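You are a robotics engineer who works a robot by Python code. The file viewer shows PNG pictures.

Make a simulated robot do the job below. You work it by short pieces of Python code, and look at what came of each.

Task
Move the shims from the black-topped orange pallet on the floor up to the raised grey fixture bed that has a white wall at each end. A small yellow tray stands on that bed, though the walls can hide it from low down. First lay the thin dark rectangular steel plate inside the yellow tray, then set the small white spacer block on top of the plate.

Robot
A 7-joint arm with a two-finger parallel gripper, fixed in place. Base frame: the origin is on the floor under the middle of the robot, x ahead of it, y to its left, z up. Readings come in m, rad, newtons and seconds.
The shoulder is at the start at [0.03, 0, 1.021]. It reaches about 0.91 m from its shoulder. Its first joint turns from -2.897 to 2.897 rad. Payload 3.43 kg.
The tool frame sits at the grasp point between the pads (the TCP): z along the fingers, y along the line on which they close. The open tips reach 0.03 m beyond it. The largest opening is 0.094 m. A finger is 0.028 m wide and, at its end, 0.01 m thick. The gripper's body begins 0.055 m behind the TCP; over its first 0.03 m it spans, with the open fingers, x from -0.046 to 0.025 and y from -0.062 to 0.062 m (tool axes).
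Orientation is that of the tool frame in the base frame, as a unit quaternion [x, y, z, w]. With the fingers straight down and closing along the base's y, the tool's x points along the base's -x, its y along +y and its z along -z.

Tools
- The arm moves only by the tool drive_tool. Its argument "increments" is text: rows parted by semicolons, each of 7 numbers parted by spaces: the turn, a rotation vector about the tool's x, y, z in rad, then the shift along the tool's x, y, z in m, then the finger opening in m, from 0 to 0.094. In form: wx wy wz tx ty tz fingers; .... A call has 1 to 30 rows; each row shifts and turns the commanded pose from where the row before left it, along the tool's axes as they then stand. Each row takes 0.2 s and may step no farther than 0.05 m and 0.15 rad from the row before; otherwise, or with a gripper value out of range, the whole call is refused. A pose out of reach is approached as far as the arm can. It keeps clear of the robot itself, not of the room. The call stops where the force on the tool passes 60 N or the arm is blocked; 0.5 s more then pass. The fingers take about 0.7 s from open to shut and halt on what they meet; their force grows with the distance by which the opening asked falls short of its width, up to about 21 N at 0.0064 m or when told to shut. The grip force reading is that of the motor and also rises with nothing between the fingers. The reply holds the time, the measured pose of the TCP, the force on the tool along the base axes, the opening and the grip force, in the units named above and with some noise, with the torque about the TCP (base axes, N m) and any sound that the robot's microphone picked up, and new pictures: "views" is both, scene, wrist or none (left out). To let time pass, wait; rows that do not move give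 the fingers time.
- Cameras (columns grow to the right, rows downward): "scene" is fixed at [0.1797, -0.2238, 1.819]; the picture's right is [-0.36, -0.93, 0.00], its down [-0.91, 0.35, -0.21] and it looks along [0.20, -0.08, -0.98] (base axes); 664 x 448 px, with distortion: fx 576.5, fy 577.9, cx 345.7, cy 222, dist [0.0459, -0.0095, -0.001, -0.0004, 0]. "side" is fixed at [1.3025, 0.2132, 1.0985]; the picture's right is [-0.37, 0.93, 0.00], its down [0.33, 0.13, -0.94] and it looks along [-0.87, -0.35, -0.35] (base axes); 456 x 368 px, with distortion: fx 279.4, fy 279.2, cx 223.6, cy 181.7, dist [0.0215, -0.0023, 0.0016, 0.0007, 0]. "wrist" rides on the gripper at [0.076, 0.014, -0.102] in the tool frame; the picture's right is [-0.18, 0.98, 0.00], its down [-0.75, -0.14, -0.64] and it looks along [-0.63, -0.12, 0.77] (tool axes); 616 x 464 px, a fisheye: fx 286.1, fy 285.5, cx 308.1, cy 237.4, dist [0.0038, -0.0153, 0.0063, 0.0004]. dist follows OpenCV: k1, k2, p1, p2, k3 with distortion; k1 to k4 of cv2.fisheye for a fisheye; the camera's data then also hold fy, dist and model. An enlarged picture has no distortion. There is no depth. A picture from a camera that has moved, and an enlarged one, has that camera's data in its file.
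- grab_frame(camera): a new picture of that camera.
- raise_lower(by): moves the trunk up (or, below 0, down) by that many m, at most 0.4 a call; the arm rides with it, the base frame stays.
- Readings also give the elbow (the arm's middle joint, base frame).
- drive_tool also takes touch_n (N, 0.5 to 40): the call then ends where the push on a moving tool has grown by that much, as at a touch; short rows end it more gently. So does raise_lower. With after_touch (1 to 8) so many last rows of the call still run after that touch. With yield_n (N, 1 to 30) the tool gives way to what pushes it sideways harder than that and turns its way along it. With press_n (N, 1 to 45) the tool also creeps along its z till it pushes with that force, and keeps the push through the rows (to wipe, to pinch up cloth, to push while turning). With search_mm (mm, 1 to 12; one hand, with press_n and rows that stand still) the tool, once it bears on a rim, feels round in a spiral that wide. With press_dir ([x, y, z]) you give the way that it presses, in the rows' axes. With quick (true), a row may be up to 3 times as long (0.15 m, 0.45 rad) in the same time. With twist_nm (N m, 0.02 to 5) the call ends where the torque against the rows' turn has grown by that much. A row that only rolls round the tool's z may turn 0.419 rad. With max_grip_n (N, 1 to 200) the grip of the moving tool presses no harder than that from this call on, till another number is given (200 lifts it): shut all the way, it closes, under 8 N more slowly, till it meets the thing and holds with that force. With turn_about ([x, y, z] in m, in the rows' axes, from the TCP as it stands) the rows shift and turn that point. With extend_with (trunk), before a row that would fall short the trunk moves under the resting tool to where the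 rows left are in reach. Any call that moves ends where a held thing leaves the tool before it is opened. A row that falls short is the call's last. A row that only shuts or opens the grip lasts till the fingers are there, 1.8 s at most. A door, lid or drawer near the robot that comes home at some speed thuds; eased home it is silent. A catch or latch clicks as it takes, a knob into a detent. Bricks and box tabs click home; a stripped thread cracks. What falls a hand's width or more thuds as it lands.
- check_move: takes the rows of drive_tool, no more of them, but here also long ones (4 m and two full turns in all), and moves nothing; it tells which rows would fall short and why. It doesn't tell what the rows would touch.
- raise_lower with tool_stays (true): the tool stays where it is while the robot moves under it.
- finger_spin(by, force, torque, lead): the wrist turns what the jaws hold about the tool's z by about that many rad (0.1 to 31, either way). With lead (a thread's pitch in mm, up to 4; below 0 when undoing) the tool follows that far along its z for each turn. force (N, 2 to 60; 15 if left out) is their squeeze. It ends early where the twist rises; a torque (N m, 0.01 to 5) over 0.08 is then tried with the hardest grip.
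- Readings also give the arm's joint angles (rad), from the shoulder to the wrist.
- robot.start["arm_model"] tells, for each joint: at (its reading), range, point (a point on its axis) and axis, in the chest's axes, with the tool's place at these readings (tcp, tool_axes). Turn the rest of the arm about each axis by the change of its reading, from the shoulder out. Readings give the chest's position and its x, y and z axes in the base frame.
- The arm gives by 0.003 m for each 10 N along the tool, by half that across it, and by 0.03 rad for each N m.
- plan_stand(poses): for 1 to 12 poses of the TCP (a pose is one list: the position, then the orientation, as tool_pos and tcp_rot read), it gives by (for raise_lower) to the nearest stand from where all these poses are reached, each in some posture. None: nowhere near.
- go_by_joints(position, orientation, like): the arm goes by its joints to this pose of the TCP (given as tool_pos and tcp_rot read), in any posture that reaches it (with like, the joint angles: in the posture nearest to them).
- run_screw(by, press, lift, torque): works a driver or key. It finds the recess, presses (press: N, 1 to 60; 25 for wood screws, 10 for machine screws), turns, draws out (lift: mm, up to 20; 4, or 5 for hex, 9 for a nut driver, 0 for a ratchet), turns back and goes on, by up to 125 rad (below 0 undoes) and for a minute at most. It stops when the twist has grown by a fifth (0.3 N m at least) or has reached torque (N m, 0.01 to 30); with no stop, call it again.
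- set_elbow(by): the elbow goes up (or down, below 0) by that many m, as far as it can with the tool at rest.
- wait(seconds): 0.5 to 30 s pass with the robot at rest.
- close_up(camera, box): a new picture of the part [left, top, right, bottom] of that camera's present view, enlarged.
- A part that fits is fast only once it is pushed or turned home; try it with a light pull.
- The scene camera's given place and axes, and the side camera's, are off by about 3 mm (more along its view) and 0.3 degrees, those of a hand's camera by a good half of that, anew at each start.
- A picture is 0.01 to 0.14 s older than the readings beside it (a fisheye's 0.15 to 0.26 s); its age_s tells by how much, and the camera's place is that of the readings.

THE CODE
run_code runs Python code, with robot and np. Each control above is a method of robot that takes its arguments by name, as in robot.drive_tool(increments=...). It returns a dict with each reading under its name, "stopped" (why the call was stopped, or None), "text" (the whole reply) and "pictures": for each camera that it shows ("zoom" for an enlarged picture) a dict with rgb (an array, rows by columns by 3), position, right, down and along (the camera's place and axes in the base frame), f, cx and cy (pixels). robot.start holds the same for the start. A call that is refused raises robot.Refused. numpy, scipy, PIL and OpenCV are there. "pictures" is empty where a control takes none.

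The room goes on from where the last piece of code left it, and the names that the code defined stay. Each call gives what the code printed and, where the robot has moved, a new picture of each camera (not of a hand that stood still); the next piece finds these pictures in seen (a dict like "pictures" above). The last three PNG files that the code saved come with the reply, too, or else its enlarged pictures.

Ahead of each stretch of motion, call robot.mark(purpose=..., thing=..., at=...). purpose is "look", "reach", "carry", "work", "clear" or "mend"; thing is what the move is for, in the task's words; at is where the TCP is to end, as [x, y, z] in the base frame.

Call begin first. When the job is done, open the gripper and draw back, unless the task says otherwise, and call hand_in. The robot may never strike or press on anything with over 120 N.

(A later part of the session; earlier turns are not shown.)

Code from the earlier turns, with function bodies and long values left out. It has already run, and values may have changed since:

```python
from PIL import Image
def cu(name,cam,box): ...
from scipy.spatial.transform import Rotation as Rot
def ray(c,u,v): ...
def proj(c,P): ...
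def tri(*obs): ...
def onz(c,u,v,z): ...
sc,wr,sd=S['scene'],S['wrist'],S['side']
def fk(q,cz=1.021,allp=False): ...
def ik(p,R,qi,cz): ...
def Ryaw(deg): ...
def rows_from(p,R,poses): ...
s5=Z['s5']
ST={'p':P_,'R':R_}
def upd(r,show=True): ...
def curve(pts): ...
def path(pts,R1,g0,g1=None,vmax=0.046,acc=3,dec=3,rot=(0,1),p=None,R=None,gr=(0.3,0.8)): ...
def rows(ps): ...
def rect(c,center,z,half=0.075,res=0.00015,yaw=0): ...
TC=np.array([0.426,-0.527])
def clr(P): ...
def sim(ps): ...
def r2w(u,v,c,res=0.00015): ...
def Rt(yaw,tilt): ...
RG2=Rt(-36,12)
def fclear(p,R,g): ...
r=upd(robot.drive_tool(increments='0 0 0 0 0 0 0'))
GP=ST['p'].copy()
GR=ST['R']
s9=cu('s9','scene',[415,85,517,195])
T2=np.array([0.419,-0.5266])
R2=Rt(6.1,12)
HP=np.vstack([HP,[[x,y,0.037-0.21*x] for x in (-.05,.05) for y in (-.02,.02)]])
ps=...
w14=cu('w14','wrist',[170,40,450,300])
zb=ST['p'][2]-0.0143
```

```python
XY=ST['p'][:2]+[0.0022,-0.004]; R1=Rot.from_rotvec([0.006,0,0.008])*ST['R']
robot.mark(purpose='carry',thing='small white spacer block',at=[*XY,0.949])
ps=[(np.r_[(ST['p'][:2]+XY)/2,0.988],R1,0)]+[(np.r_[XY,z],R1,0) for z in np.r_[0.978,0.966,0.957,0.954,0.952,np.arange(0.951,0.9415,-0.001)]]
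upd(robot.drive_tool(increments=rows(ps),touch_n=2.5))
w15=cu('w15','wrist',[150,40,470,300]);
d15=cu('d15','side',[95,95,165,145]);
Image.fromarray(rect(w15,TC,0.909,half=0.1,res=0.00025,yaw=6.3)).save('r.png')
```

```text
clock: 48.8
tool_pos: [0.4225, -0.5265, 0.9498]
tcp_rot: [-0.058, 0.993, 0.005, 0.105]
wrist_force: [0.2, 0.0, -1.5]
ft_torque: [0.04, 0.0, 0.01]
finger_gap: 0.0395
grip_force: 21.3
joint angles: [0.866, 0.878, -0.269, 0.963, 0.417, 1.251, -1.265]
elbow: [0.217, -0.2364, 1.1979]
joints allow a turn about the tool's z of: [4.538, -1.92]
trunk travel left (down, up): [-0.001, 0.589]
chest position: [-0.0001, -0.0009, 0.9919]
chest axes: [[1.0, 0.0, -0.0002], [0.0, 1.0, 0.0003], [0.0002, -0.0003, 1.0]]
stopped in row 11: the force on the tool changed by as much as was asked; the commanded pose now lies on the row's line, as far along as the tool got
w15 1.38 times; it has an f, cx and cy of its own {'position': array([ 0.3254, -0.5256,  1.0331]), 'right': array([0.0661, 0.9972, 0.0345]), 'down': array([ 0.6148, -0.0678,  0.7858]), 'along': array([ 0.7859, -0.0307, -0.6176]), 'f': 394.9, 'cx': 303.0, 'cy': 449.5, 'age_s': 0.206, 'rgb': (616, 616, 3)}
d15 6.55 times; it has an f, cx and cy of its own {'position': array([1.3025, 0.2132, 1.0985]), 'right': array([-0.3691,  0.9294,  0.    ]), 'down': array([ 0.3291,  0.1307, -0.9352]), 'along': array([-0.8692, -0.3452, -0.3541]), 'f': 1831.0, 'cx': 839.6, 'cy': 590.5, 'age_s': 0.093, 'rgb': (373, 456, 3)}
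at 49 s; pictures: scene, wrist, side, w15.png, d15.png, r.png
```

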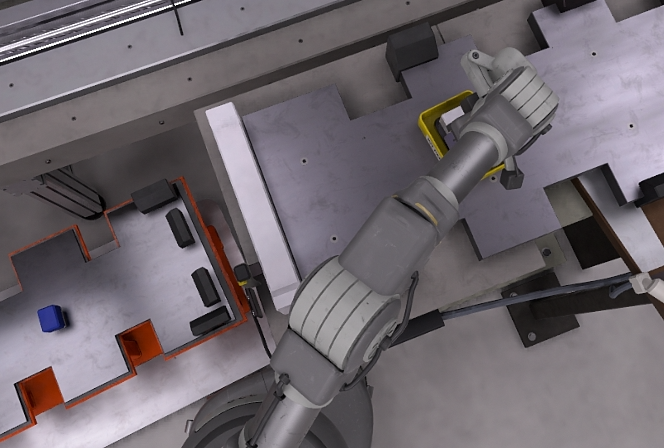

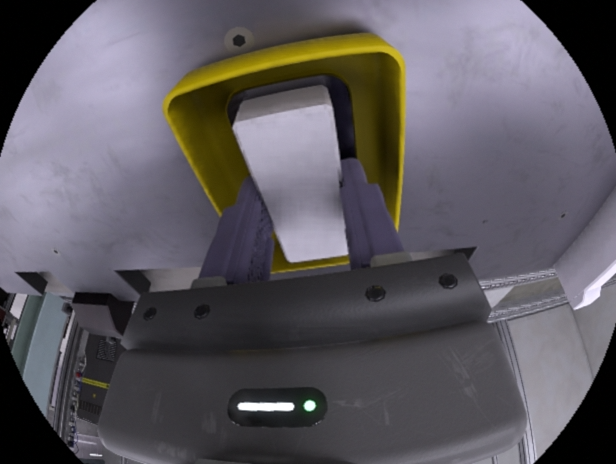

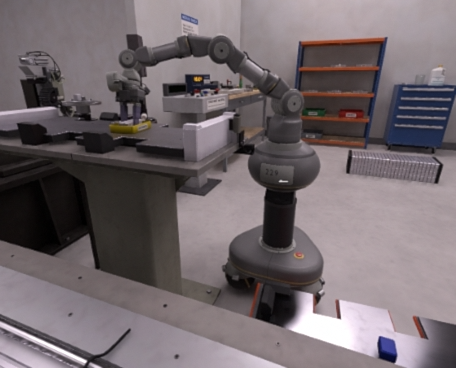

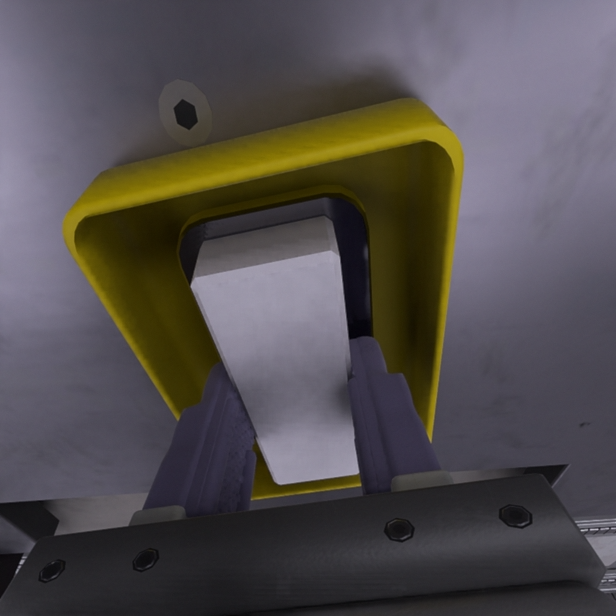

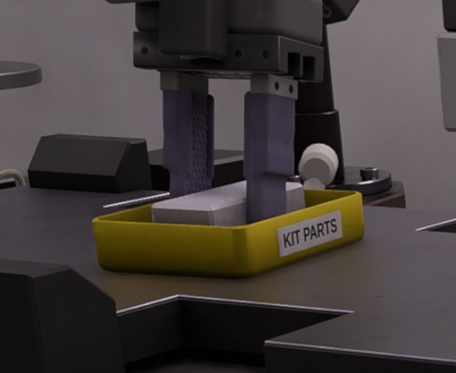

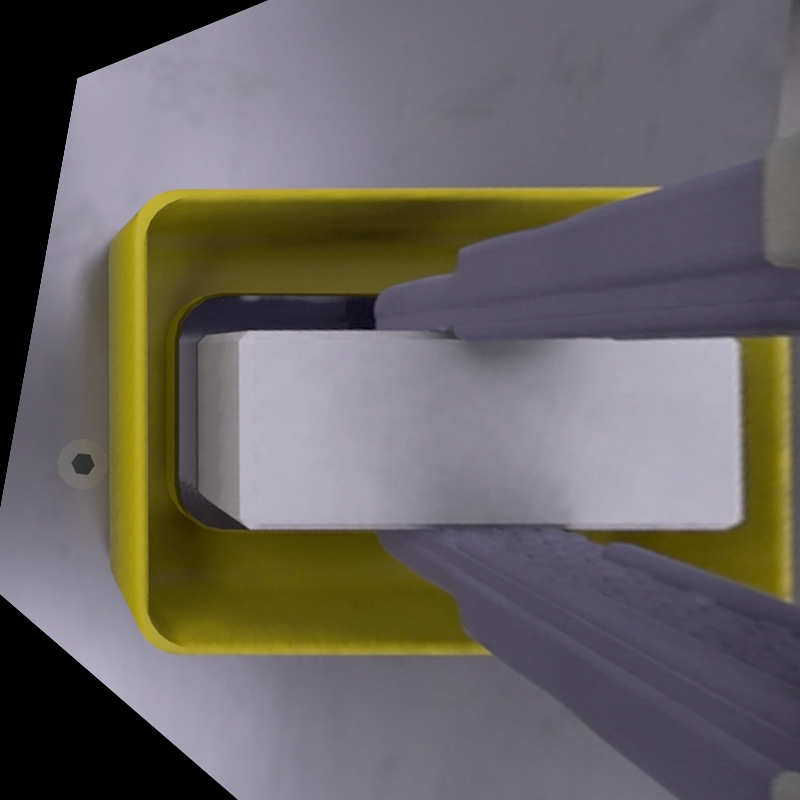

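```python
PL2=ST['p'].copy(); RL=ST['R']; END=[0.41,-0.40,1.12]
robot.mark(purpose='clear',thing='small white spacer block',at=END)
ps=[(PL2,RL,0.054)]+path([PL2+[0,0,0.05],PL2+[-0.003,0.01,0.11],END],RL,0.054,0.094,vmax=0.035,acc=3,dec=2,gr=(0.4,0.8))
c=robot.check_move(increments=rows(ps))['text'];print(len(ps),c)
if 'every row' in c:
    upd(robot.drive_tool(increments=rows(ps)))
    s10=cu('s10','scene',[415,85,517,195]);
    d16=cu('d16','side',[95,95,165,145]);
    now=robot.grab_frame(camera='scene')['pictures']['scene']
    Image.fromarray(np.hstack([sc['rgb'],now['rgb']])).save('cmp.png')
```

```text
11 every row is in reach
clock: 51.9
tool_pos: [0.4097, -0.4013, 1.1205]
tcp_rot: [-0.058, 0.993, 0.006, 0.106]
wrist_force: [-0.4, 0.6, -0.5]
ft_torque: [0.0, 0.0, 0.0]
finger_gap: 0.0939
grip_force: 0.1
joint angles: [0.702, 0.454, -0.279, 1.192, 0.311, 1.414, -1.098]
elbow: [0.1714, -0.1306, 1.3038]
joints allow a turn about the tool's z of: [4.363, -2.094]
trunk travel left (down, up): [-0.001, 0.589]
chest position: [-0.0001, -0.0008, 0.9919]
chest axes: [[1.0, 0.0, -0.0002], [0.0, 1.0, 0.0002], [0.0002, -0.0002, 1.0]]
s10 4.09 times; it has an f, cx and cy of its own {'position': array([ 0.1797, -0.2238,  1.819 ]), 'right': array([-0.3552, -0.9348,  0.    ]), 'down': array([-0.9129,  0.3469, -0.215 ]), 'along': array([ 0.201 , -0.0764, -0.9766]), 'f': 2355.9, 'cx': -158.0, 'cy': 556.2, 'age_s': 0.099, 'rgb': (447, 664, 3)}
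d16 6.55 times; it has an f, cx and cy of its own {'position': array([1.3025, 0.2132, 1.0985]), 'right': array([-0.3691,  0.9294,  0.    ]), 'down': array([ 0.3291,  0.1307, -0.9352]), 'along': array([-0.8692, -0.3452, -0.3541]), 'f': 1831.0, 'cx': 839.6, 'cy': 590.5, 'age_s': 0.091, 'rgb': (373, 456, 3)}
at 52 s; pictures: scene, wrist, side, s10.png, d16.png, cmp.png
```

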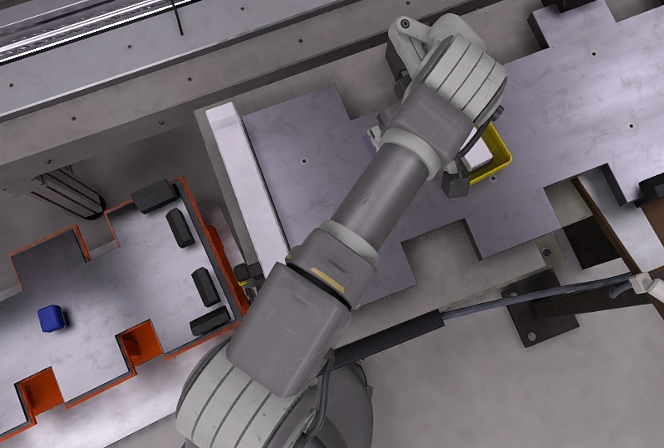

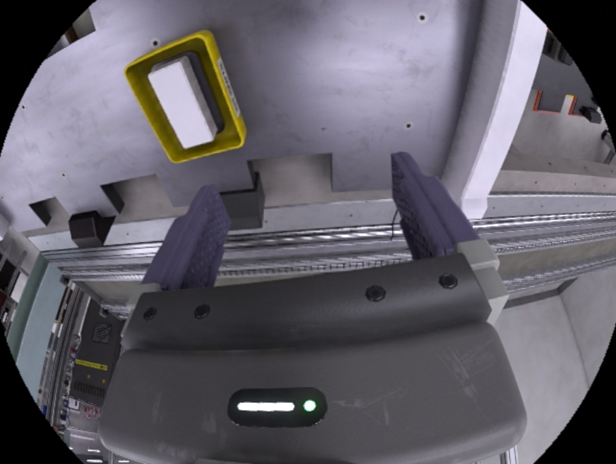

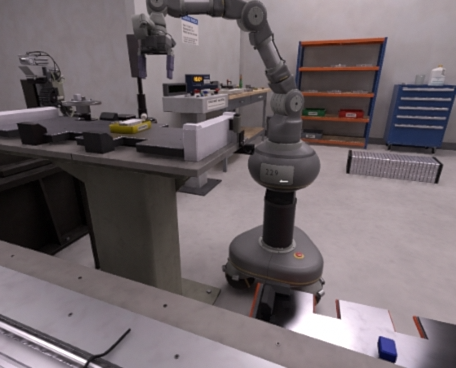

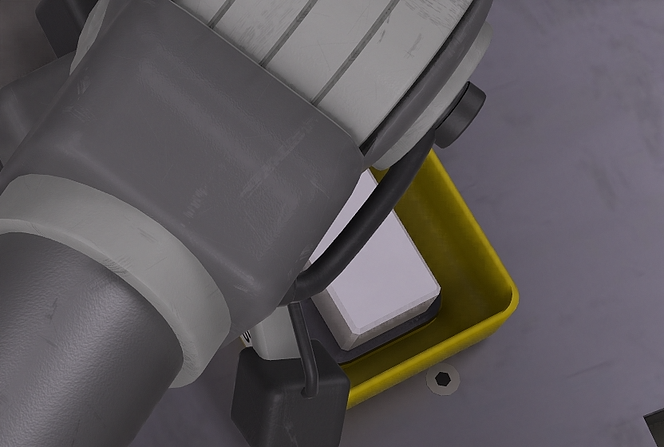

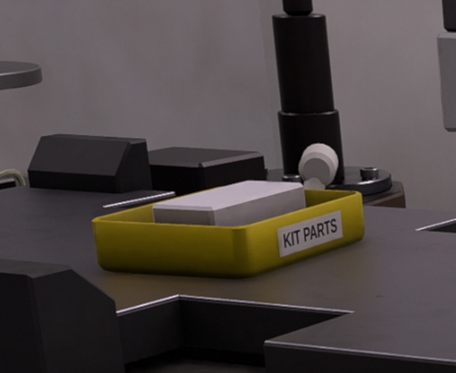

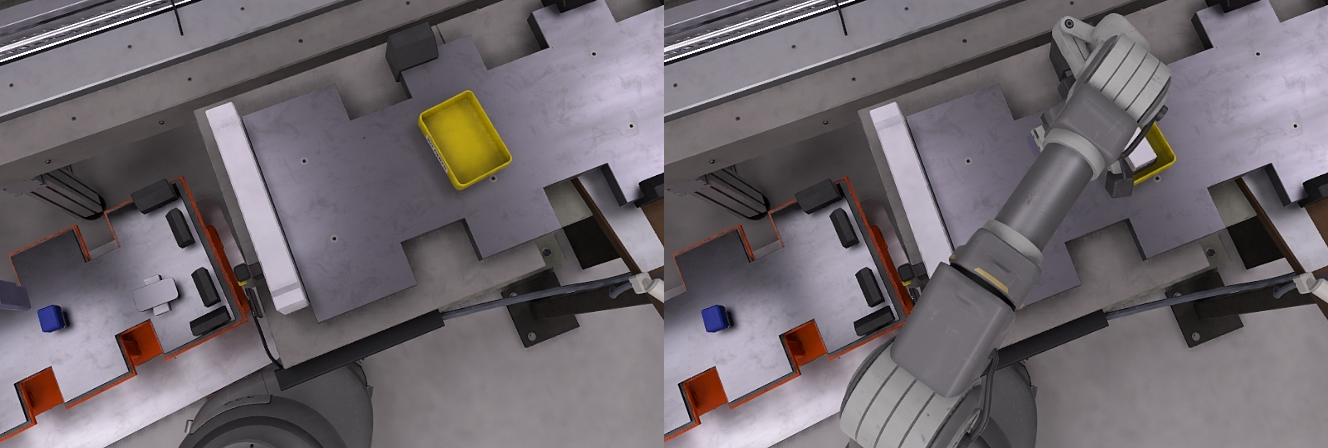

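Request:
hand_in()

```text
Handed in.
```

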